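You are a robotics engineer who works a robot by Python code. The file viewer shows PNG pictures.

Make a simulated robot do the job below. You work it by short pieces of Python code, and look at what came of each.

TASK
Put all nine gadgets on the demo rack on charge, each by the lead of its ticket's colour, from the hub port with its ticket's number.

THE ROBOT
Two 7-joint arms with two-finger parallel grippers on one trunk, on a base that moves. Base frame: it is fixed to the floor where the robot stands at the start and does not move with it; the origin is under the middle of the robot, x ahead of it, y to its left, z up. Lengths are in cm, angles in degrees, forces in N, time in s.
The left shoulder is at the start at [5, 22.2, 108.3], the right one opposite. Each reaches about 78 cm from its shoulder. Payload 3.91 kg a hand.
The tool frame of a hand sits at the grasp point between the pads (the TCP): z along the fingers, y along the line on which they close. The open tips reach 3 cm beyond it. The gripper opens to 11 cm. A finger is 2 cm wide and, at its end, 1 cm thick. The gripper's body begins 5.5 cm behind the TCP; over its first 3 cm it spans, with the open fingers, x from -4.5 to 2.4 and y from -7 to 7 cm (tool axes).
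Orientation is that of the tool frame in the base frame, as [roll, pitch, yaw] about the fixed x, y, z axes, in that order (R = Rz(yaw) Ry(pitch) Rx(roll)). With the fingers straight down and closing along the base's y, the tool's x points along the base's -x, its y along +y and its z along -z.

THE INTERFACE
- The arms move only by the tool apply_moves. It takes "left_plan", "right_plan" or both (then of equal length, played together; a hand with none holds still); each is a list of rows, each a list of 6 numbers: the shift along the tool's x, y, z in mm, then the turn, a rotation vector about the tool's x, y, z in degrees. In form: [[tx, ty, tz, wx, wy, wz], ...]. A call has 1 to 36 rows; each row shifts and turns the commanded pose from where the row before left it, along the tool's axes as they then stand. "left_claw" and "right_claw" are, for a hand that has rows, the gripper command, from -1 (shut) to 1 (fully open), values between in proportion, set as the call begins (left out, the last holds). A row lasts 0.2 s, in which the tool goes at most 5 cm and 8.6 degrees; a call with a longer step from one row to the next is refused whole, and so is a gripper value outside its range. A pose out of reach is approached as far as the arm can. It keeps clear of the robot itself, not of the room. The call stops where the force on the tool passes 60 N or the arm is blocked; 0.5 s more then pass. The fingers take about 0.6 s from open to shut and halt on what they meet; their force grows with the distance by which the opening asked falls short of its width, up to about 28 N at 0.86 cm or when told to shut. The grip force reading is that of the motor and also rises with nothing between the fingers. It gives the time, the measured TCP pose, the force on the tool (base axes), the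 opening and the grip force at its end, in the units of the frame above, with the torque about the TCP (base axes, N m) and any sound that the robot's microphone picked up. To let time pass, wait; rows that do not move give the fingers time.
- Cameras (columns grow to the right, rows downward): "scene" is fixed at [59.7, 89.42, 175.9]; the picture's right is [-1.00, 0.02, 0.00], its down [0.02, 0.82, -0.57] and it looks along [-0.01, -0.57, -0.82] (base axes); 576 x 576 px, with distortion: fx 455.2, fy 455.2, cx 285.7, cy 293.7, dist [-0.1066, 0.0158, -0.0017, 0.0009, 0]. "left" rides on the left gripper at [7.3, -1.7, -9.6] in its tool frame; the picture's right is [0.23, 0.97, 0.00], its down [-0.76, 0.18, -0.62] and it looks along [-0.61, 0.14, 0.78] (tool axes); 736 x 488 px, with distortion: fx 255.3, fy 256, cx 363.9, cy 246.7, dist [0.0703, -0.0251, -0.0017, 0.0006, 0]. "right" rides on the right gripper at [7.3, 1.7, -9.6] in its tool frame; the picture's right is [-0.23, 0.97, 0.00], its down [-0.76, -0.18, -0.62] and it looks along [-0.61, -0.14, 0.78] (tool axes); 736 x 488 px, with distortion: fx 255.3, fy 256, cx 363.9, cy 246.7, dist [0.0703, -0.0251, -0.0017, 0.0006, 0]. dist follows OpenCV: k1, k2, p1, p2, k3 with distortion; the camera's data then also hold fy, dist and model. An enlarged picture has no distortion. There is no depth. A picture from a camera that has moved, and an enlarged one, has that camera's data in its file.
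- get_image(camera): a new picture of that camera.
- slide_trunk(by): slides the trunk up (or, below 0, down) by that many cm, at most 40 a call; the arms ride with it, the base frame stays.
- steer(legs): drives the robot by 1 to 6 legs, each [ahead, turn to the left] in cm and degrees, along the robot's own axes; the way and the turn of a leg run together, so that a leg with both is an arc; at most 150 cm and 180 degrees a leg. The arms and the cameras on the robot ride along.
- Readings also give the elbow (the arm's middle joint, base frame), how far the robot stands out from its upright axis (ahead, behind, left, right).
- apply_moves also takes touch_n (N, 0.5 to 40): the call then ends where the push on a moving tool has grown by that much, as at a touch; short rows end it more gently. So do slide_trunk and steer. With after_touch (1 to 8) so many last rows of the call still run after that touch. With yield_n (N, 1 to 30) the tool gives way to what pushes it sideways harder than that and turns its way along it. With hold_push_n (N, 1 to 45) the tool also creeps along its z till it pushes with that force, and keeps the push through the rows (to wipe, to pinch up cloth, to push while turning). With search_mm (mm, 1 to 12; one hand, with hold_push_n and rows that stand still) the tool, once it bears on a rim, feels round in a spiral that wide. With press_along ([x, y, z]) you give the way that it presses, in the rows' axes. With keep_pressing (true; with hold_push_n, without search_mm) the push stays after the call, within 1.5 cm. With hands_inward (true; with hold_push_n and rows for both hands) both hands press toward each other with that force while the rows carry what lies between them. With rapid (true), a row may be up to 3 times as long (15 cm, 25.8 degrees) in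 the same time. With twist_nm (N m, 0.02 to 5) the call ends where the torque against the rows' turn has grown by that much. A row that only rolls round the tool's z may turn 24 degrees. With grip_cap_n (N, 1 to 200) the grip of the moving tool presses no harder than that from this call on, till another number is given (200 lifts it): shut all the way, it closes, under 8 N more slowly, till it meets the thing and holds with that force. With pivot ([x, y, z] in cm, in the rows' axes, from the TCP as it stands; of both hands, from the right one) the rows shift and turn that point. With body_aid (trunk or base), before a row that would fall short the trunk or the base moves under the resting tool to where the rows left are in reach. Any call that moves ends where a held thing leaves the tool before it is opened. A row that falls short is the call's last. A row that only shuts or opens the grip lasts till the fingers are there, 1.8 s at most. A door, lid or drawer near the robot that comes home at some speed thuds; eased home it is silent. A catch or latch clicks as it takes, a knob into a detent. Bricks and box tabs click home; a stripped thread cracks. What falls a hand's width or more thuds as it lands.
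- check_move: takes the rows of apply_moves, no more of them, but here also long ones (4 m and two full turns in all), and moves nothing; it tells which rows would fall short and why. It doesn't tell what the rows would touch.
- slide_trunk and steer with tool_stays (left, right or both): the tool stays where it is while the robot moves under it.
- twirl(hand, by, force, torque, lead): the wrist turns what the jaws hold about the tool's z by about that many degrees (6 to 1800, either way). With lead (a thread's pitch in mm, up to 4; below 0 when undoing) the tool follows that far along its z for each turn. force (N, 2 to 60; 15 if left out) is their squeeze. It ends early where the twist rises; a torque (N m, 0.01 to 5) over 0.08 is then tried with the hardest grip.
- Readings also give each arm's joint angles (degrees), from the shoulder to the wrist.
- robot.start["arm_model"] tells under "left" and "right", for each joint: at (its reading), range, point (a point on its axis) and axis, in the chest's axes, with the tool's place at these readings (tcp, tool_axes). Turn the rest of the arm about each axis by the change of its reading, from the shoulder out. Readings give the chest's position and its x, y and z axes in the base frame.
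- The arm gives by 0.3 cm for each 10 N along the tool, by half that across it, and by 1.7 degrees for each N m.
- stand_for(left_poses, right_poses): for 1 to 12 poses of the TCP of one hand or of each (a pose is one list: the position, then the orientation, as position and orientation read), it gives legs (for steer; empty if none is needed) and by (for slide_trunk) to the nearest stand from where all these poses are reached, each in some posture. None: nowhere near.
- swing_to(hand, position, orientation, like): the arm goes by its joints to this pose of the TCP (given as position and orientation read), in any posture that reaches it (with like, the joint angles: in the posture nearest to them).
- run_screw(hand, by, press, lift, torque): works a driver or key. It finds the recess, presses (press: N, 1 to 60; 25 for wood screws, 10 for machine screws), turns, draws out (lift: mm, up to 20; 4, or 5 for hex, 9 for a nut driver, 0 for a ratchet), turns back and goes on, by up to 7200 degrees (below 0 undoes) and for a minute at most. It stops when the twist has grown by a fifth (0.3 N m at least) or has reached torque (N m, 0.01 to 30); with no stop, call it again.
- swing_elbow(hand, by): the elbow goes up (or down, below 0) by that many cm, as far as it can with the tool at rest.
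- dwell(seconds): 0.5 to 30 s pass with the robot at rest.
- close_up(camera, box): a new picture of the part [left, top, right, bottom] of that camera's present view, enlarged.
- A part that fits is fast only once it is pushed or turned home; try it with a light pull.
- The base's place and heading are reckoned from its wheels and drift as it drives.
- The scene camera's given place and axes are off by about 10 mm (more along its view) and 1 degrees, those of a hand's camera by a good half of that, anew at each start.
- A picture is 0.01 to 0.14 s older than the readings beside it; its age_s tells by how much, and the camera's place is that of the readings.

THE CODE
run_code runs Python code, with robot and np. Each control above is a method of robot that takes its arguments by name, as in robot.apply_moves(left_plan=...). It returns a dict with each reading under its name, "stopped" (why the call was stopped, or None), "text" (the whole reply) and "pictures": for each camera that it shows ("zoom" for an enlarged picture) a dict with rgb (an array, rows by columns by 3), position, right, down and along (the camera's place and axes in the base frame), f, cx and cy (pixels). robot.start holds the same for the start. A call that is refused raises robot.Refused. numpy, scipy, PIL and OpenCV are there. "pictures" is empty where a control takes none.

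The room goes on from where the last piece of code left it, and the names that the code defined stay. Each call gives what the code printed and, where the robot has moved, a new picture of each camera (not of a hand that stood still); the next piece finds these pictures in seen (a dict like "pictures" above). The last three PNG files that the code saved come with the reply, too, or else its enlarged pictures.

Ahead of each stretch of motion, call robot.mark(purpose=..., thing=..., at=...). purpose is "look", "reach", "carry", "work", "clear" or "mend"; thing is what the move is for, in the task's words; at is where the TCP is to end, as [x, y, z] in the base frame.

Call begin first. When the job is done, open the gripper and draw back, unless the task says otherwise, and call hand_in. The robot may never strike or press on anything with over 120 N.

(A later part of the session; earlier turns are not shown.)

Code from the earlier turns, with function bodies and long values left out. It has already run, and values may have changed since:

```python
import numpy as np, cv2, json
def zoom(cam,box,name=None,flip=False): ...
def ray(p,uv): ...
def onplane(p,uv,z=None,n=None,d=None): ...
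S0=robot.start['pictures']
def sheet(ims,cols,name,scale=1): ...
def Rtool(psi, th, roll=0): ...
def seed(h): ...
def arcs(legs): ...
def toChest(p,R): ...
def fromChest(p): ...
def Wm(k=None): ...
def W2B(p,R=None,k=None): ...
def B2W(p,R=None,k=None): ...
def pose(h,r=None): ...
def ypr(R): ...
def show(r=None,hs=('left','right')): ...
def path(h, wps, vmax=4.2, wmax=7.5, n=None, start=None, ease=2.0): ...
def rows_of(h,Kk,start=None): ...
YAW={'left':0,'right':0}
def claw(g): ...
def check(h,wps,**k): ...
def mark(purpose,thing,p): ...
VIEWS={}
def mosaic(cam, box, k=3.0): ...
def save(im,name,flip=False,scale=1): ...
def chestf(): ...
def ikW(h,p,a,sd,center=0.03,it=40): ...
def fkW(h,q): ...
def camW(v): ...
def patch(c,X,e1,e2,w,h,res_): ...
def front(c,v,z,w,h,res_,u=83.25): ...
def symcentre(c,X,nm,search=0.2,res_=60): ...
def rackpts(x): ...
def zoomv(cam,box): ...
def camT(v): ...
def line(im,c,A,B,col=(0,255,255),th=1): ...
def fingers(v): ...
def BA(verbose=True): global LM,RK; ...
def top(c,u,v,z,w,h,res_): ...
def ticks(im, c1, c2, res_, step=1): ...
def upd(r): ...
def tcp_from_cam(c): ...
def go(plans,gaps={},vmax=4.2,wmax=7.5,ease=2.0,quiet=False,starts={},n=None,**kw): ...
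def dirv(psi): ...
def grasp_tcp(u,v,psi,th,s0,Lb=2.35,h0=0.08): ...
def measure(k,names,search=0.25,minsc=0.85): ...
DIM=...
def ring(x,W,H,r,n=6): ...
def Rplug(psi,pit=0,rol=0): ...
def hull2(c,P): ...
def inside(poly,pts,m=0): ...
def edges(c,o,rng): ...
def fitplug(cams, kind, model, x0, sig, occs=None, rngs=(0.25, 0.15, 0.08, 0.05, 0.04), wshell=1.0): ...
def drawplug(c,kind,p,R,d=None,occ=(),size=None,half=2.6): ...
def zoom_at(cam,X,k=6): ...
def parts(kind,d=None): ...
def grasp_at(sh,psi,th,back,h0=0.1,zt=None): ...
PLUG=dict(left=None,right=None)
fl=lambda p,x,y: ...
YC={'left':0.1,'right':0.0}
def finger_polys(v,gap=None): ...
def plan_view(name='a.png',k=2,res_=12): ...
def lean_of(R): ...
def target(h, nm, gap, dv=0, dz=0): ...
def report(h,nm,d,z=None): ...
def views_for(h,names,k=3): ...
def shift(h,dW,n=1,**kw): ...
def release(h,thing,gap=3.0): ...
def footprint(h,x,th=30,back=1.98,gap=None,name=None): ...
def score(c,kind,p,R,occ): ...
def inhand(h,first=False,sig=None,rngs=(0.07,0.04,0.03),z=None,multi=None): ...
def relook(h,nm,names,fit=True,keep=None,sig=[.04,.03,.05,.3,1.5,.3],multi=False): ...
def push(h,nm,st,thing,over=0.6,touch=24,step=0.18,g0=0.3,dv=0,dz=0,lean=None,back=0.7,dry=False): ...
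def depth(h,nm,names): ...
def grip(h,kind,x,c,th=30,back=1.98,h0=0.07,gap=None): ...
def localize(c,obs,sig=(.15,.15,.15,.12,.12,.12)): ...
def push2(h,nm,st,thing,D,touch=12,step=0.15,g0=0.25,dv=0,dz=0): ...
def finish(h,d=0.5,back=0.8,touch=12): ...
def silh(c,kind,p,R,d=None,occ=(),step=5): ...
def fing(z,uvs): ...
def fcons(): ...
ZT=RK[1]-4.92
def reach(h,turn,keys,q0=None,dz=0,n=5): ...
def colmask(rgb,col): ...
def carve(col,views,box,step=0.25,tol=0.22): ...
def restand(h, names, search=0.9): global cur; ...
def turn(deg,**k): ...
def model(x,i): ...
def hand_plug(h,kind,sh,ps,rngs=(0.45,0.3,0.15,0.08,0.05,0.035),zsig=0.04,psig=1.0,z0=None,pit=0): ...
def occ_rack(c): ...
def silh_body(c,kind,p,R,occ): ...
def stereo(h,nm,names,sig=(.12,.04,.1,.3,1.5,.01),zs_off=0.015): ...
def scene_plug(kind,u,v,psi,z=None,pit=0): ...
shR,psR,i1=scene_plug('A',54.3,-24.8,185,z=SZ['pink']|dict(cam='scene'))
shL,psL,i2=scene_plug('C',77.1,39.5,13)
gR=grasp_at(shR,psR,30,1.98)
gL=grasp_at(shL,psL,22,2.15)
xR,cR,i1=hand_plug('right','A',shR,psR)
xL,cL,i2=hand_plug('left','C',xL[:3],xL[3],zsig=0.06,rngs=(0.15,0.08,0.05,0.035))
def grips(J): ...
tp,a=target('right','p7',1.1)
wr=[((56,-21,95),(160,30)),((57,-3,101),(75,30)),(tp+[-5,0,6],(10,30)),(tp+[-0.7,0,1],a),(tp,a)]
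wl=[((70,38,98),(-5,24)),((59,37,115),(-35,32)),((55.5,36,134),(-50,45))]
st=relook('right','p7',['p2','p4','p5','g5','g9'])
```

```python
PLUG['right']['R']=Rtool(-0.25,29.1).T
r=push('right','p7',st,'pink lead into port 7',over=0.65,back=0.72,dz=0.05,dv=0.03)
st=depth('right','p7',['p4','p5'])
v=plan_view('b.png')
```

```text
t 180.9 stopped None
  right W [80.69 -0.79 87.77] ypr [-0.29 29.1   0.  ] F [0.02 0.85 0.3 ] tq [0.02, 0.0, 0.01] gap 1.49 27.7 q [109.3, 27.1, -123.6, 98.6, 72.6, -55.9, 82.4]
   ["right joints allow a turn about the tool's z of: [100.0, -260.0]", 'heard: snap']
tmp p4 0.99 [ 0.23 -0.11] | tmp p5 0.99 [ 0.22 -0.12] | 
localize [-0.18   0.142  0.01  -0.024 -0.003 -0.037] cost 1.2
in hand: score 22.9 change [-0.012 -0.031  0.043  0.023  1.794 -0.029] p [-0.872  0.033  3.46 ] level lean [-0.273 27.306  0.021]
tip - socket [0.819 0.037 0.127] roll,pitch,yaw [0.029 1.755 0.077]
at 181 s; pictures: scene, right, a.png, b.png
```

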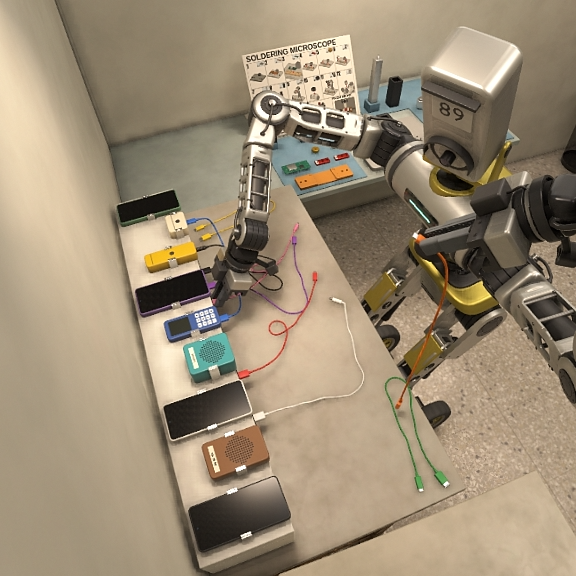

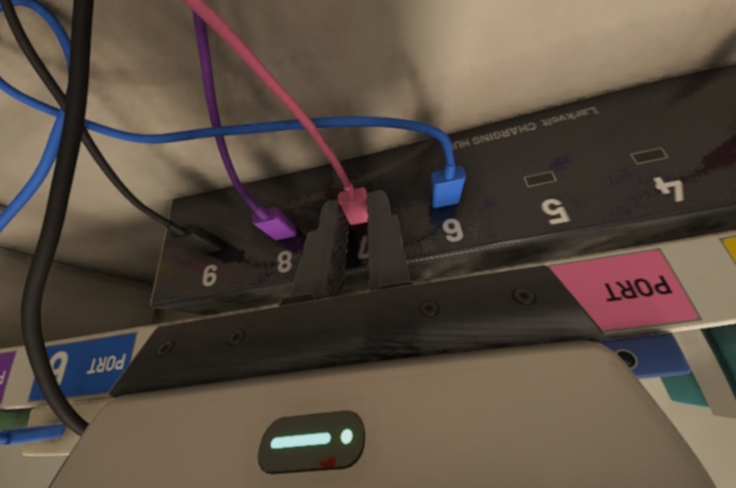

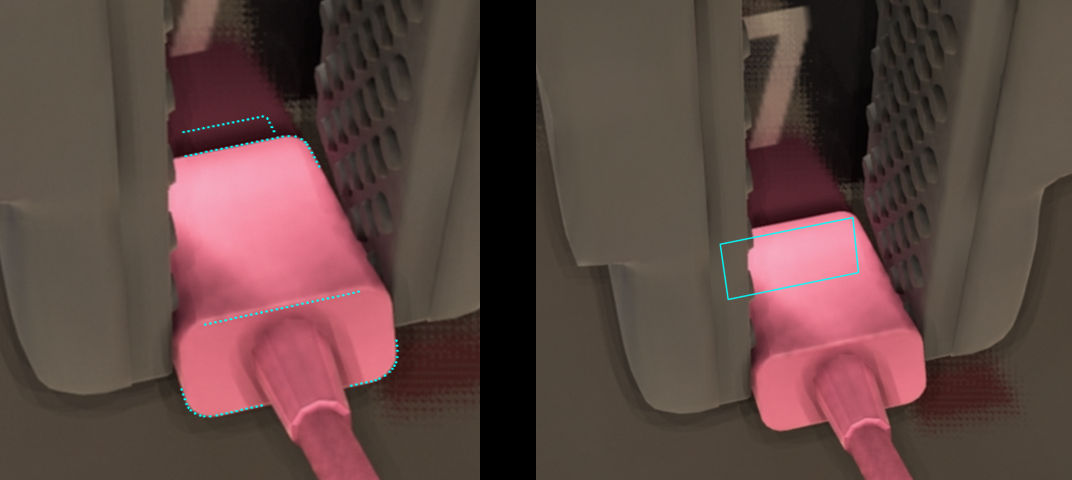

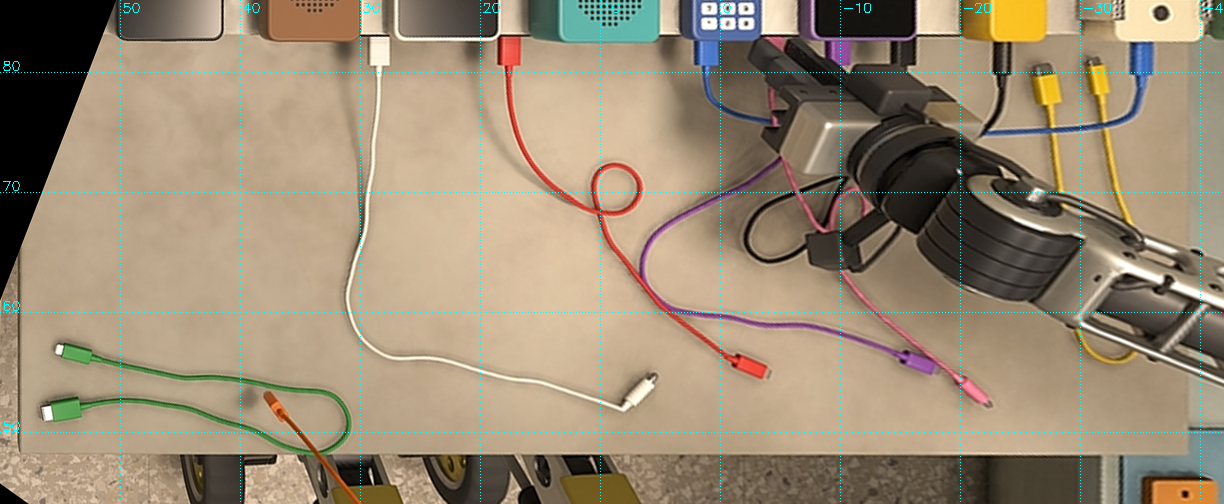

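```python
release('right','pink lead',3.0)
p0=pose('right')[0]
wr=[(p0+[-1.2,0,3],(0,29)),((72,-3,99),(10,28)),((59,-22,104),(55,28))]
wl=[((61.5,22.5,132.5),(-50,42))]
tp,a=target('left','g6',0.9)
wl2=[((64,19.5,126),(-48,38)),((69,11,114),(-30,30)),((73,3,104),(-10,24)),(tp+[-1.5,0,1],a),(tp,a)]
check('left',wl+wl2+[(tp+[2.3,0,0],a)]); check('right',wr)
mark('carry','orange lead small plug',tp)
r=go({'left':wl,'right':wr},n=15,ease=6.2,quiet=True)
r=go({'left':wl2},vmax=3.4,ease=2.5)
z=zoom('scene',[190,230,420,460],'b.png')
st=stereo('left','g6',['g4','g5','p4','p5','p2'],sig=(.1,.04,.1,.3,1.2,.3))
```

```text
opened 2.99 181.5 [-0.2, 0.0, 0.2]
left 18 rows: left hand would fall short: row 14, 15, 16, 17, 18 (row 14: the arm would meet the other arm; short by 4.0 cm and 6.0 degrees; the last pose is in reach with the trunk moved by -10.0 cm; with body_aid the robot looks for a place from which the rows are in reach)
right 12 rows: every row is in reach
t 189.1 stopped None
  left W [79.24 -0.08 96.77] ypr [ 0.15 22.2   0.09] F [ 0.02 -0.22  0.2 ] tq [0.03, 0.02, 0.01] gap 1.09 27.8 q [106.2, -11.2, -102.3, 59.3, 90.8, -76.6, 68.5]
   ["left joints allow a turn about the tool's z of: [240.0, -100.0]"]
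tmp g4 1.00 [ 0.07 -0.06] | tmp g5 0.99 [ 0.03 -0.08] | tmp p4 0.99 [ 0.05 -0.11] | tmp p5 0.99 [ 0.04 -0.13] | tmp p2 0.84 [ 0.09 -0.1 ] | 
localize [ 0.008  0.086  0.063  0.023  0.034 -0.049] cost 1.3
change [ 0.064  0.03  -0.055  0.125  0.833  0.07  -0.007  0.012 -0.009] p [-1.089 -0.016  3.548] [ 0.108 21.419 -0.072]
tip - socket [-0.886  0.082 -0.316] roll,pitch,yaw [0.295 0.79  0.114]
at 189 s; pictures: scene, right, left, b.png, a.png
```

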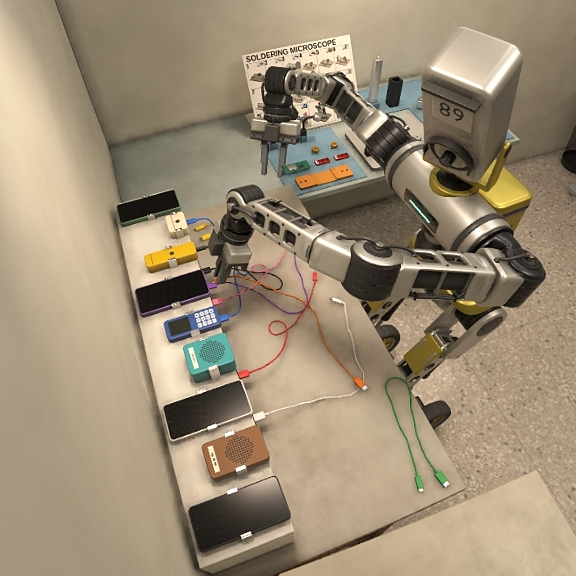

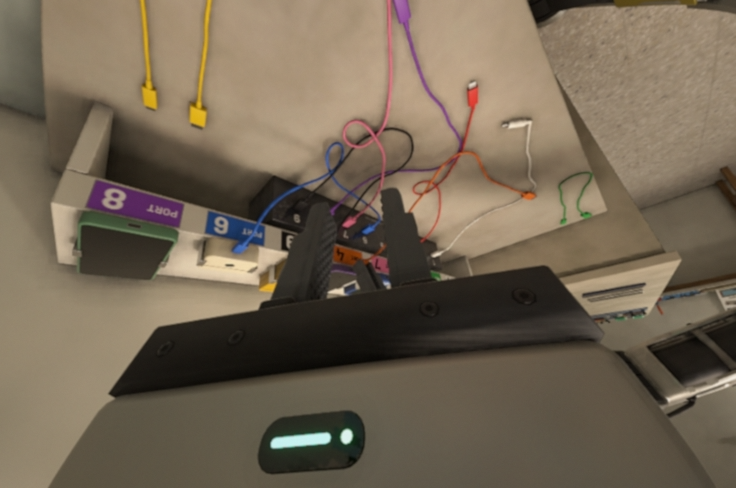

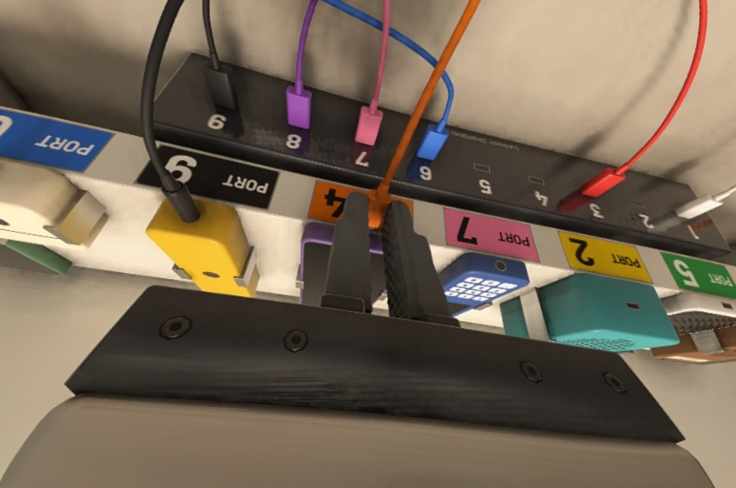

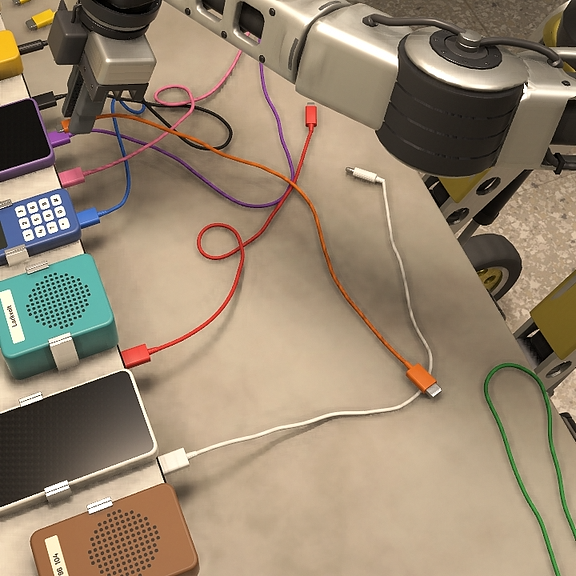

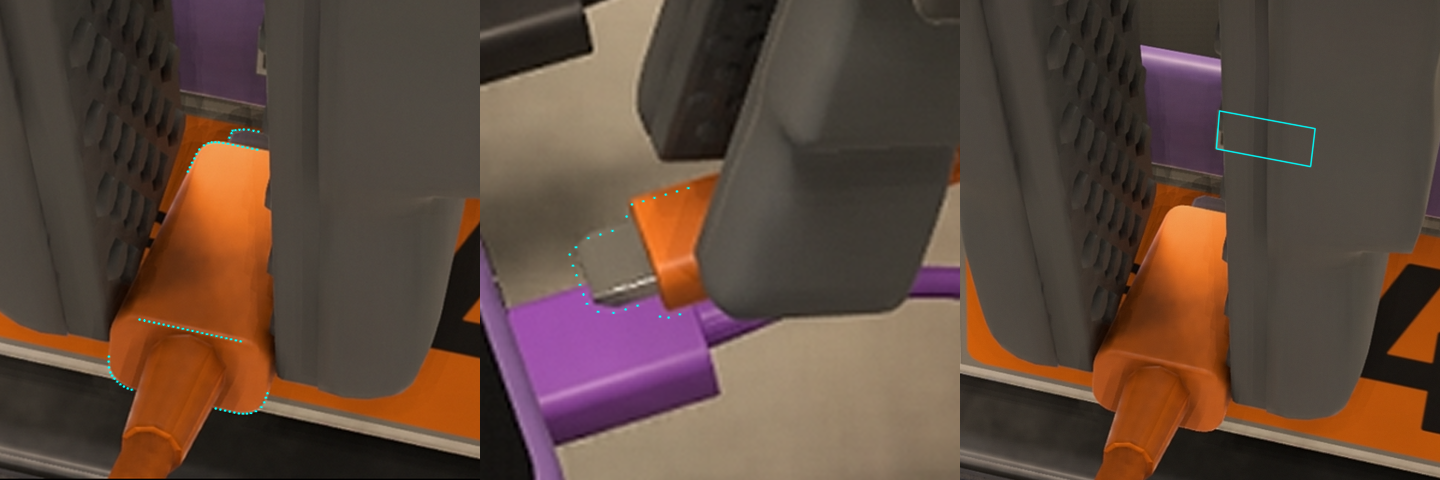

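```python
def lineup(h,nm,st,thing,names,g0=0.3,dv=0,dz=0):
    tp,a=target(h,nm,g0,dv,dz); a0=ypr(st[1]); K=[np.r_[st[0]+(tp-st[0])*[f,g,g],a0+(a-a0)*g] for f,g in((.4,.7),(1,1))]
    mark('work',thing,tp+[g0+DIM[PLUG[h]['kind']]['Ls'],0,0])
    r=upd(robot.apply_moves(**{h+'_plan':rows_of(h,np.array(K),st)})); return recheck(h,nm,names)
def recheck(h,nm,names):
    v=VIEWS['tmp']=views_for(h,names); o=measure('tmp',names,0.4); d=localize(camW(v),o)
    zz=zoomv(h,[315,170,438,252] if h=='left' else [295,170,418,252]); st,im=report(h,nm,d,zz); save(im,'a.png',scale=0.7); return st
def push3(h,nm,st,over=0.75,back=0.75,dv=0,dz=0,touch=20,step=0.18):
    P=PLUG[h]; Ls=DIM[P['kind']]['Ls']; tp,a=target(h,nm,0,dv,dz); g=tp[0]-st[0][0]
    K=[np.r_[tp-[g*0.8,0,0],a]]; D=g*0.8+Ls+over; n=int(np.ceil(D/step)); K+=[np.r_[tp+[-g*0.8+D*(i+1)/n,0,0],a] for i in range(n)]; K+=[K[-1]]
    K+=[np.r_[tp+[Ls+over-back*f,0,0],a] for f in(.5,1)]
    r=upd(robot.apply_moves(**{h+'_plan':rows_of(h,np.array(K),st)},touch_n=touch,after_touch=2)); YAW[h]=a[0]; show(r,(h,)); return r
PLUG['left']['R']=Rtool(0.1,21.8).T
st=lineup('left','g6',st,'orange lead into the purple phone',['g4','g5','p4','p5'])
```

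```text
tmp g4 1.00 [ 0.06 -0.15] | tmp g5 0.99 [ 0.04 -0.17] | tmp p4 0.99 [ 0.04 -0.19] | tmp p5 0.99 [ 0.04 -0.21] | 
localize [-0.035  0.151  0.002  0.01   0.075 -0.044] cost 1.5
tip - socket [-0.285  0.021  0.111] roll,pitch,yaw [-0.246  0.203  0.12 ]
at 190 s; pictures: scene, left, a.png
```

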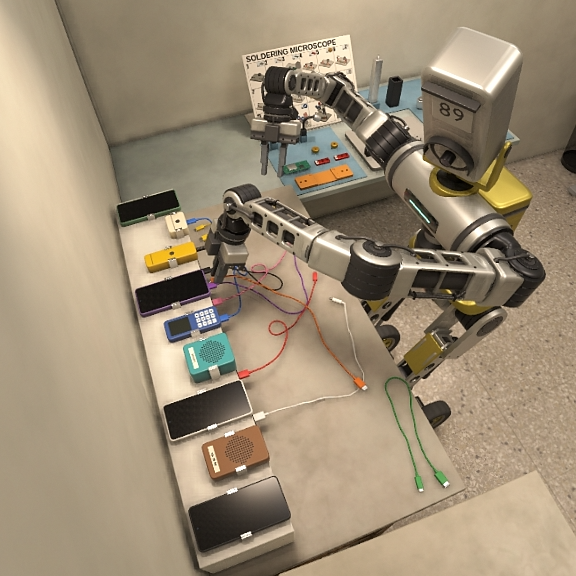

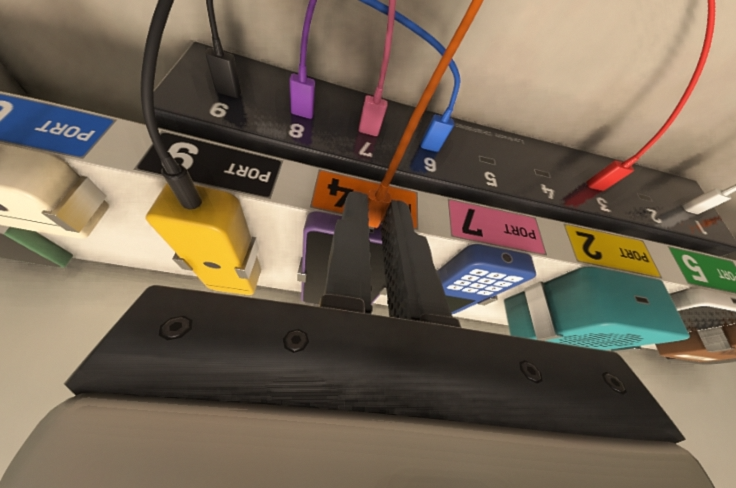

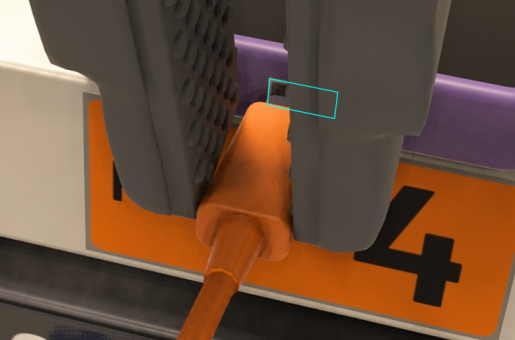

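```python
r=push3('left','g6',st,dz=0.01)
st=recheck('left','g6',['g4','g5','p4','p5'])
z=zoom('scene',[335,360,385,410],'b.png')
```

```text
t 193.1 stopped None
  left W [80.74 -0.12 97.13] ypr [ 0.07 21.5  -0.09] F [-0.35  0.46 -1.7 ] tq [-0.04, 0.06, -0.03] gap 1.09 27.8 q [104.8, -13.3, -101.2, 52.2, 91.2, -77.4, 63.5]
   ["left joints allow a turn about the tool's z of: [230.0, -110.0]", 'heard: snap']
tmp g4 1.00 [ 0.25 -0.13] | tmp g5 0.99 [ 0.11 -0.15] | tmp p4 0.99 [ 0.2 -0.3] | tmp p5 0.99 [ 0.13 -0.31] | 
localize [ 0.03   0.102  0.142 -0.071 -0.023 -0.029] cost 1.8
tip - socket [ 0.681 -0.04  -0.035] roll,pitch,yaw [-0.097 -0.355  0.041]
at 193 s; pictures: scene, left, a.png, b.png
```

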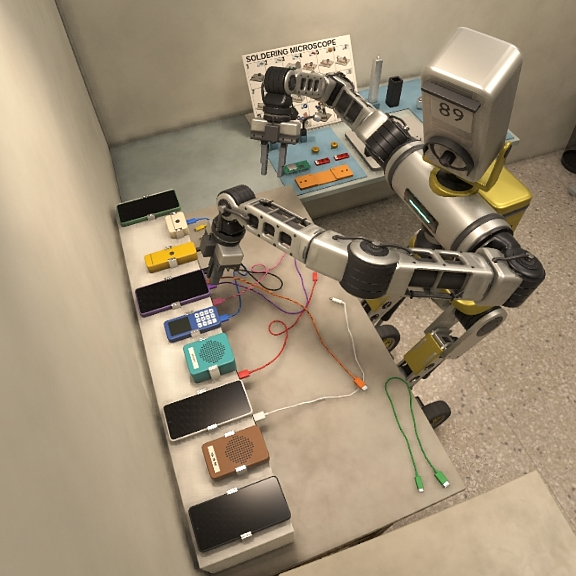

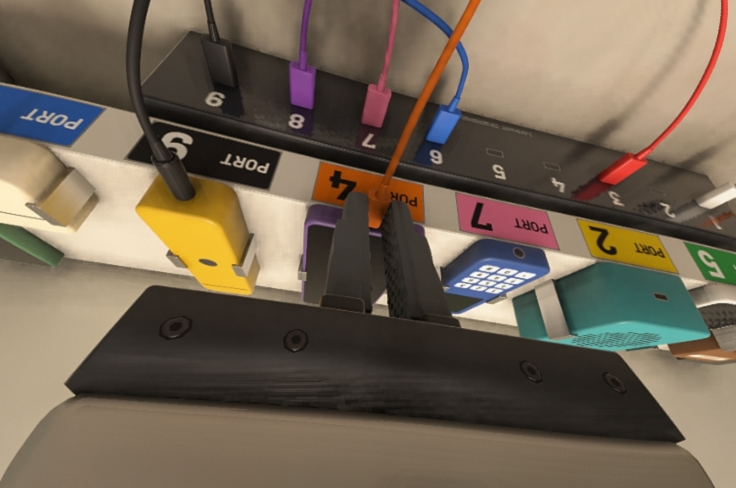

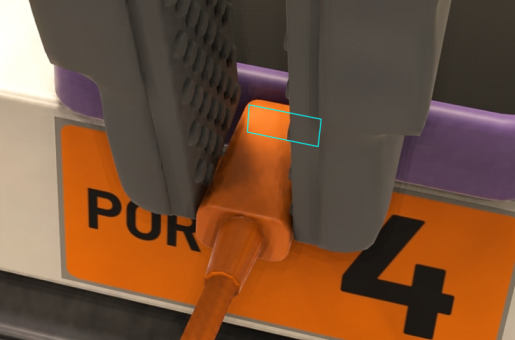

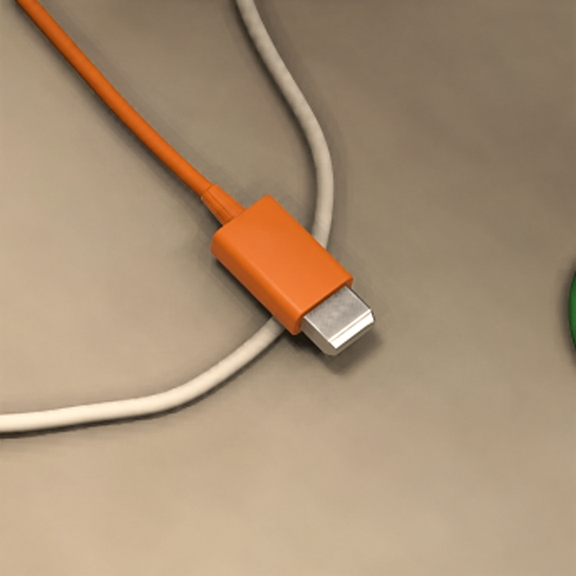

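```python
zo=zoomv('scene',[335,360,385,410]); co=camW(zo)
m=lambda x,i:(x[:3],Rplug(*x[3:6]),None)
a_=onplane(co,(243,222),ZT+0.6); b_=onplane(co,(327,305),ZT+1.0); ps=np.degrees(np.arctan2(*(b_-a_)[[1,0]]))
xo=fitplug([co],'A',m,[*onplane(co,(325,310),ZT+0.8),ps,9,0],np.array([.5,.5,.05,8,5,5]),rngs=(0.3,0.2,0.1,0.07)); print(xo)
shL,psL,i2=scene_plug('A',51.9,54.4,98); print(shL,psL); sheet([drawplug(co,'A',*m(xo,0),size=300),i2],2,'b.png')
gR=grasp_at(xo[:3],xo[3],38,1.95); gL=grasp_at(shL,psL,30,1.98); p0=pose('left')[0]
wl=[(p0+[-1,0,3],(0,22)),((73,16,103),(20,24)),((58,46,96),(75,30)),(gL+[0,0,3.5],(psL,30))]
wr=[((59,-14,104),(70,30)),((60,12,98),(105,36)),(gR+[0,0,3.8],(xo[3],38))]
check('left',wl+[(gL,(psL,30)),((56,48,92),(85,30)),((68,24,97),(35,30)),((79,9.5,88),(0,30))])
```

```text
[ 57.84  30.59  80.91 104.31   9.94  -0.53]
[51.71 55.73 80.52] 99.91888692904598
left 35 rows: every row is in reach
at 193 s; pictures: scene, b.png
```

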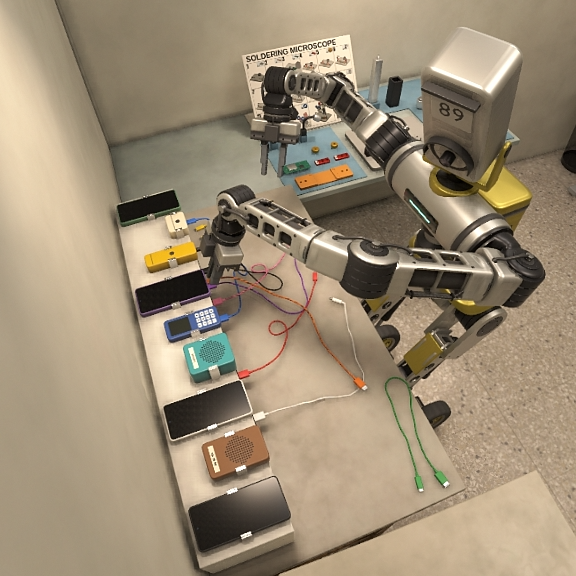

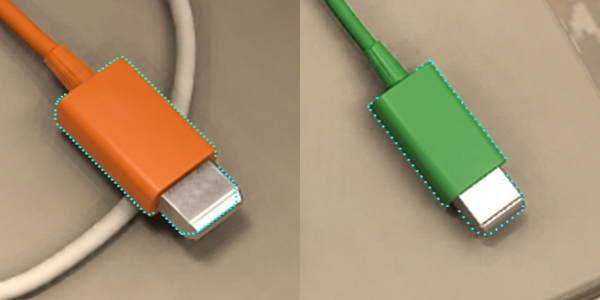

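```python
def check2(plans,**k):
    N=max(len(path(h,w,**k)) for h,w in plans.items()); a={h+'_plan':rows_of(h,path(h,w,n=N,**k))[:36] for h,w in plans.items()}
    t=robot.check_move(**a)['text']; print(N,'rows:',t); return 'every row' in t
ok=check2({'left':wl,'right':wr},wmax=8.2); assert ok
release('left','orange lead',2.8)
mark('reach','orange lead hub plug',gR)
r=go({'left':wl,'right':wr},wmax=8.2)
xR,cR,i1=hand_plug('right','A',xo[:3],xo[3],zsig=0.12,psig=3,z0=xo[2],pit=10); xL,cL,i2=hand_plug('left','A',shL,psL)
sheet([i1,i2,footprint('right',xR,38,1.95)],3,'a.png')
```

```text
19 rows: every row is in reach
opened 2.77 193.7 [-0.4, 0.6, -0.1]
t 198.6 stopped None
  left W [51.99 53.15 86.89] ypr [99.76 30.3  -0.26] F [-0.06  0.13  0.  ] tq [0.0, 0.01, 0.02] gap 2.77 0.1 q [118.6, 88.6, -130.6, 133.0, 63.4, -104.6, 141.0]
  right W [58.71 27.59 87.15] ypr [104.31  38.1   -0.  ] F [ 0.43  0.26 -0.2 ] tq [0.03, 0.01, 0.01] gap 2.99 0.0 q [106.1, -0.8, -117.7, 97.1, 121.4, -24.7, -24.5]
   ["left joints allow a turn about the tool's z of: [310.0, -30.0]", "right joints allow a turn about the tool's z of: [230.0, -150.0]"]
plug [ 57.867  30.795  80.805 106.717   4.169  -4.413] score [31, 31, 31, 31, 31]
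plug [51.567 55.859 80.542 99.712  0.258  0.016] score [21, 21, 21, 21, 21]
at 199 s; pictures: scene, right, left, a.png
```

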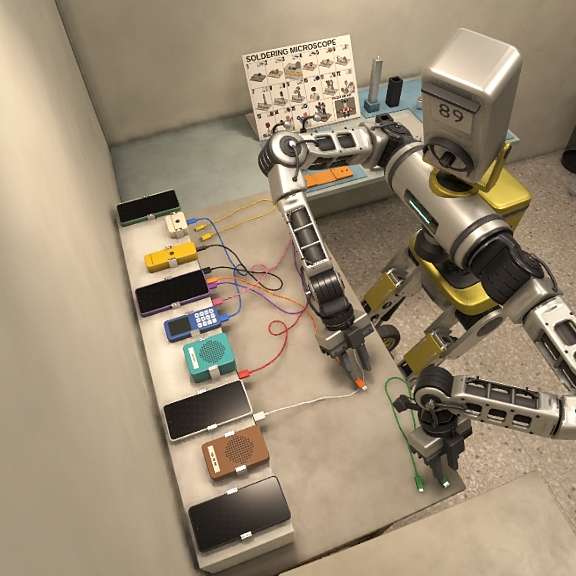

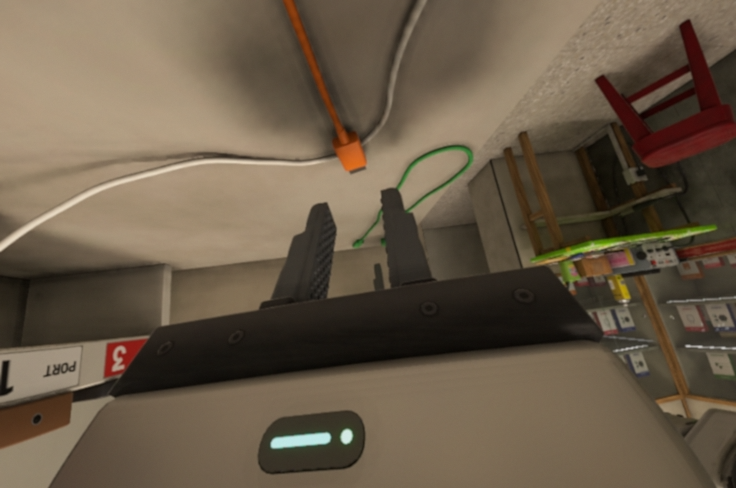

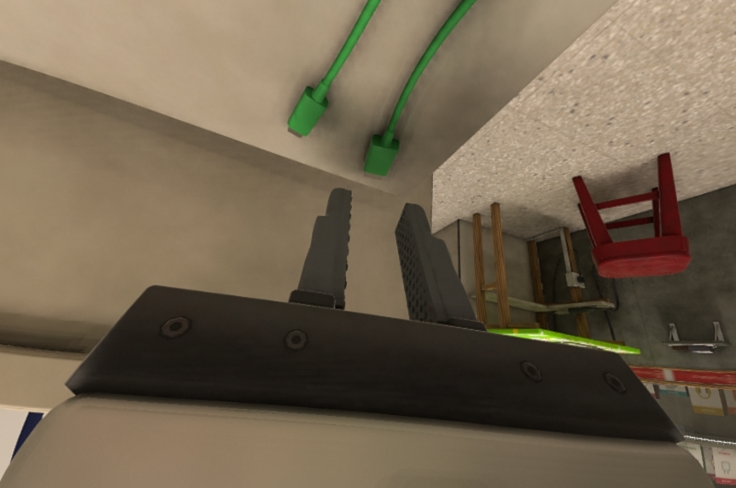

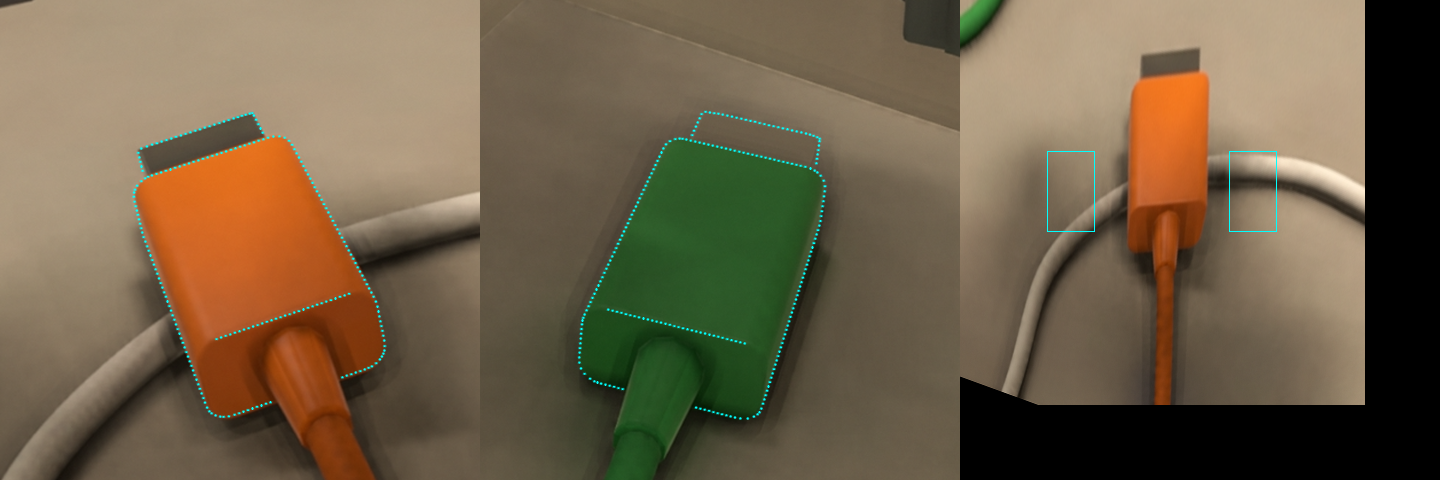

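```python
grips({'right':dict(kind='A',x=xR,c=cR,th=33,back=1.98,zt=80.42,h0=0.06,gap=2.3),'left':dict(kind='A',x=xL,c=cL,th=30,back=1.98,h0=0.1)})
```

```text
right force at table [-0.9 -0.7 -0.1] None
in hand: score 30.5 change [-0.054 -0.049  0.026 -0.016 -0.368 -0.056] p [-0.805 -0.047  3.704] level lean [ 0.044 29.201  4.469]
residual W [ 0.06 -0.04  0.03]
left force at table [ 0.1  0.3 -0.1] None
in hand: score 20.2 change [ 0.093  0.004  0.074 -0.007  0.038  0.066] p [-0.982 -0.036  3.662] level lean [ 0.007 29.704 -0.083]
residual W [-0.02  0.09  0.07]
t 200.6 stopped None
  right W [58.28 28.31 83.61] ypr [106.65  33.2   -0.25] F [ 0.3  -0.33 -0.2 ] tq [0.03, -0.03, 0.03] gap 1.49 28.4 q [102.8, -5.8, -119.8, 92.0, 119.2, -27.7, -25.2]
  left W [52.02 53.34 83.32] ypr [99.91 29.8   0.17] F [ 0.65  0.28 -0.1 ] tq [0.03, 0.03, -0.04] gap 1.5 28.1 q [113.0, 86.6, -133.5, 130.8, 59.6, -97.9, 143.9]
   ["left joints allow a turn about the tool's z of: [310.0, -20.0]", "right joints allow a turn about the tool's z of: [230.0, -150.0]"]
in hand: score 22.8 change [ 0.012  0.006  0.044 -0.071  0.129 -0.243] p [-0.836  0.006  3.67 ] level lean [ 0.071 28.703  0.243]
in hand: score 15.8 change [-0.008  0.     0.026 -0.173  0.023 -0.033] p [-0.988 -0.04   3.635] level lean [ 0.173 29.719  0.033]
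at 201 s; pictures: scene, right, left, a.png
```

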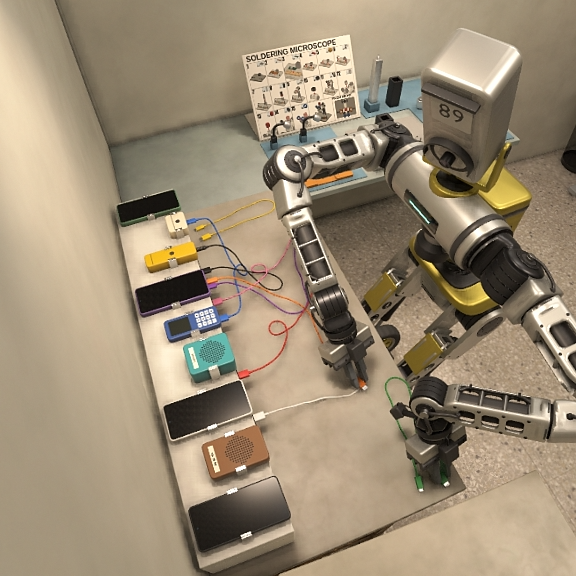

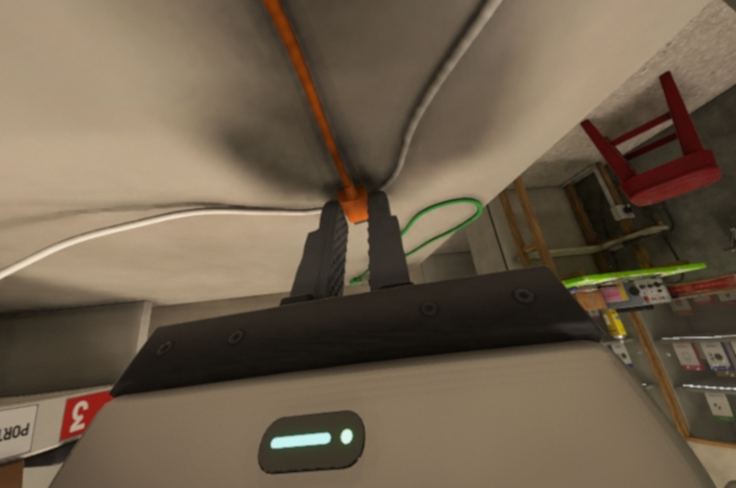

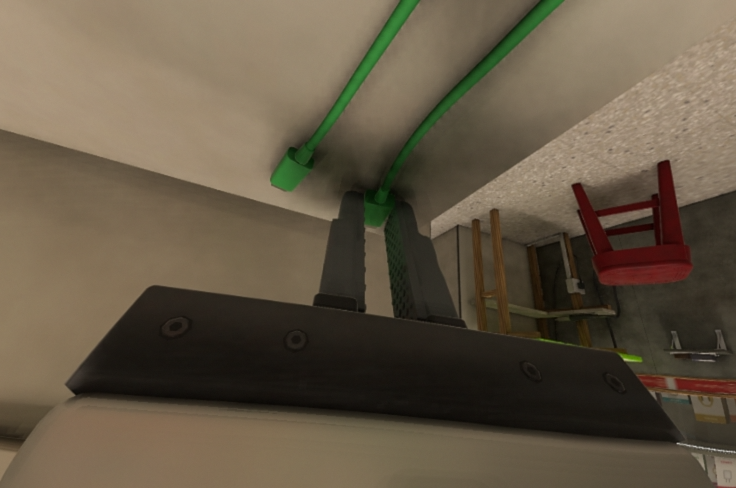

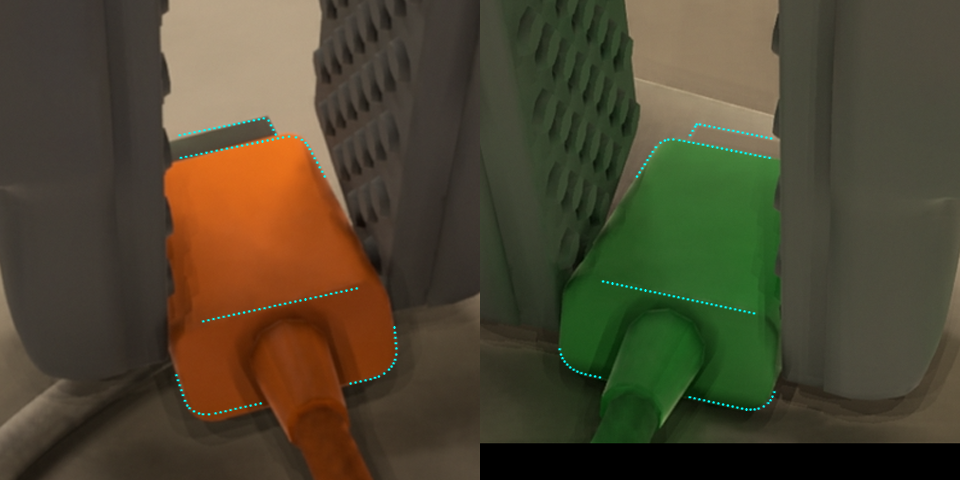

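```python
tp,a=target('right','p4',1.0)
wr=[((59,27,91),(100,32)),((66,19,96),(50,30)),(tp+[-3,0.5,4],(8,29)),(tp,a)]
check('right',wr+[(tp+[2.7,0,0],a)])
mark('carry','orange lead hub plug',tp)
r=go({'right':wr},wmax=8.2,ease=2.5)
st=relook('right','p4',['p2','p5'],sig=[.04,.03,.05,.3,1.5,2.0])
```

```text
right 19 rows: every row is in reach
t 204.5 stopped None
  right W [78.88 14.61 87.68] ypr [ 0.21 28.6   0.  ] F [0.04 0.63 0.4 ] tq [0.03, -0.04, -0.01] gap 1.49 28.0 q [120.1, -10.1, -139.3, 82.2, 101.2, -42.5, 88.8]
   ["right joints allow a turn about the tool's z of: [80.0, -260.0]"]
tmp p2 0.99 [ 0.11 -0.01] | tmp p5 0.80 [-0.01 -0.03] | 
localize [-0.07   0.023  0.048 -0.006 -0.018  0.   ] cost 0.2
in hand: score 28.1 change [-0.032  0.004 -0.006 -0.033 -0.008 -3.898] p [-0.805  0.009  3.66 ] level lean [ 0.105 28.718  4.141]
tip - socket [-0.885 -0.162 -0.257] roll,pitch,yaw [-4.091 -0.104  0.055]
at 204 s; pictures: scene, right, a.png
```

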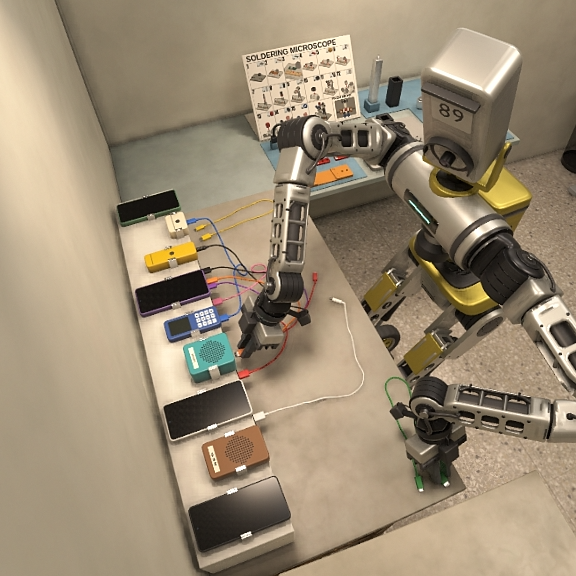

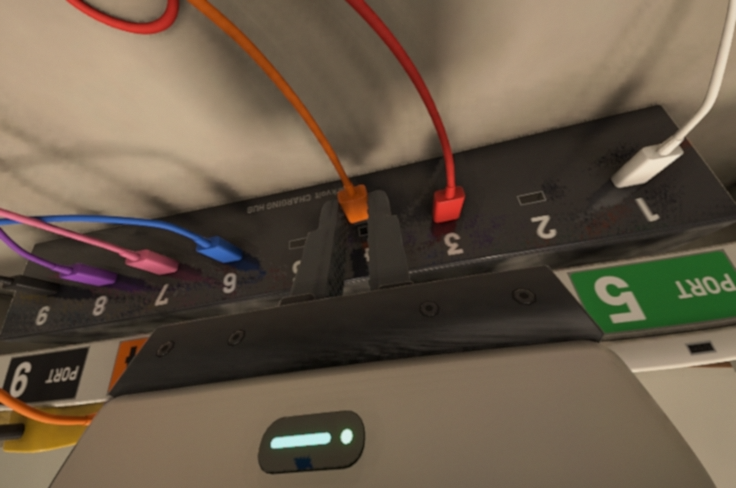

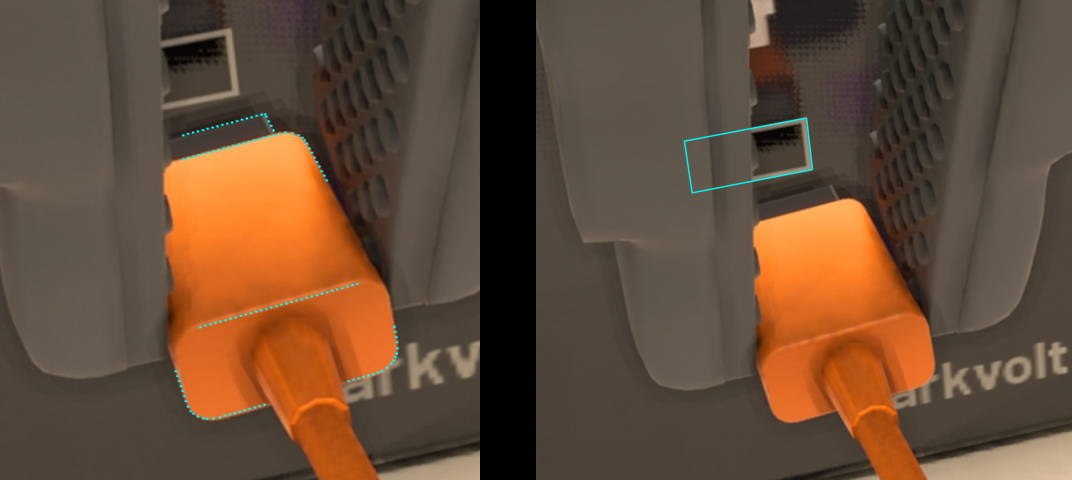

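```python
names=['p2','g3']
v=VIEWS['tmp']=views_for('right',names); o=measure('tmp',names,0.4); d=localize(camW(v),o); st,_=report('right','p4',d)
st=lineup('right','p4',st,'orange lead into port 4',names,dz=0.02,dv=0.02)
```

```text
tmp p2 0.99 [ 0.11 -0.01] | tmp g3 0.99 [ 0.12 -0.  ] | 
localize [-0.084  0.025  0.029  0.014 -0.017  0.025] cost 0.2
tip - socket [-0.907 -0.171 -0.254] roll,pitch,yaw [-4.065 -0.119  0.048]
tmp p2 0.97 [ 0.05 -0.03] | tmp g3 0.99 [ 0.04 -0.04] | 
localize [-0.051  0.038 -0.026 -0.023 -0.002 -0.014] cost 0.1
tip - socket [-0.212  0.022  0.089] roll,pitch,yaw [-0.193  0.099  0.055]
at 205 s; pictures: scene, right, a.png
```

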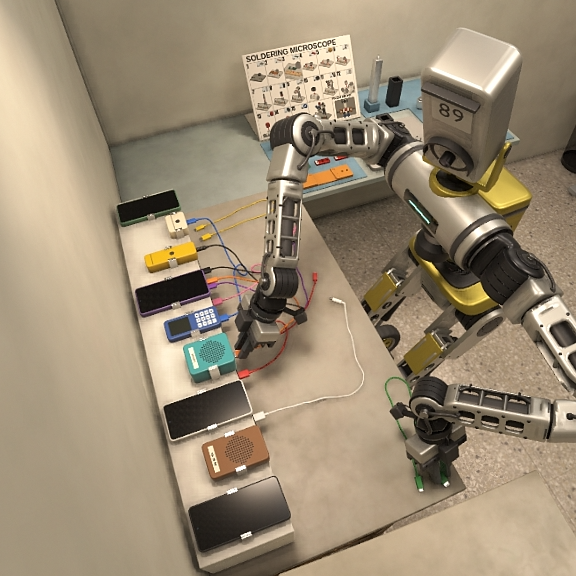

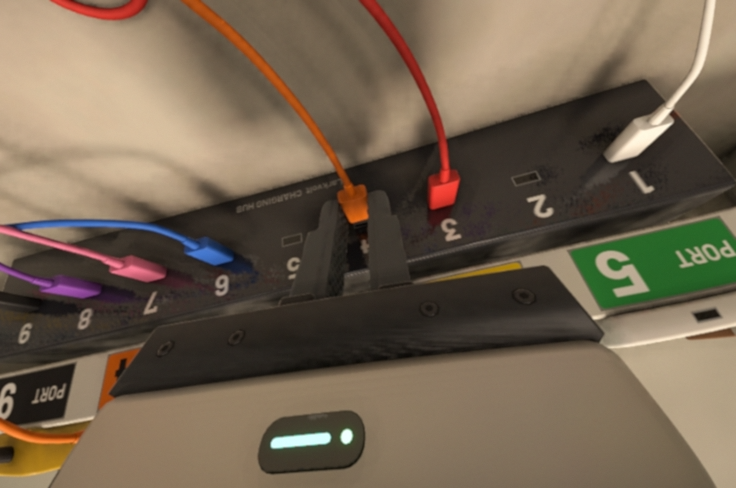

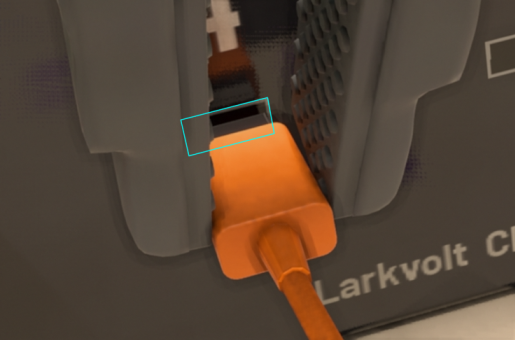

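```python
r=push3('right','p4',st,over=0.65,back=0.7,dz=0.06,dv=0.02,touch=24)
st=recheck('right','p4',['p2','g3'])
gl=dict(S0['left'],cam='left'); c=camT(gl)
for uv in((152,287),(628,352)):
    v=ray(c,uv); print(c['position']+v*(2.4-c['position'][0])/v[0])
shR,psR,i1=scene_plug('A',78.6,-27,3); print(shR,psR); save(i1,'b.png')
```

```text
t 208.4 stopped None
  right W [80.81 14.63 87.76] ypr [ 0.13 28.39  4.49] F [-1.47 -0.16 -1.5 ] tq [-0.03, 0.09, 0.03] gap 1.49 27.6 q [111.1, -0.5, -126.9, 79.7, 89.0, -49.8, 87.3]
   ["right joints allow a turn about the tool's z of: [80.0, -260.0]", 'heard: snap']
tmp p2 0.97 [-0.02  0.02] | tmp g3 0.48 [-0.2  -0.01] | 
localize [ 0.005 -0.017 -0.008  0.003  0.002 -0.002] cost 0.0
tip - socket [0.951 0.069 0.   ] roll,pitch,yaw [ 0.311 -0.389  0.204]
[ 2.4  -5.38 -5.85]
[ 2.4   5.68 -5.72]
[ 79.78 -26.8   80.52] 10.255981690523072
at 208 s; pictures: scene, right, a.png, b.png
```

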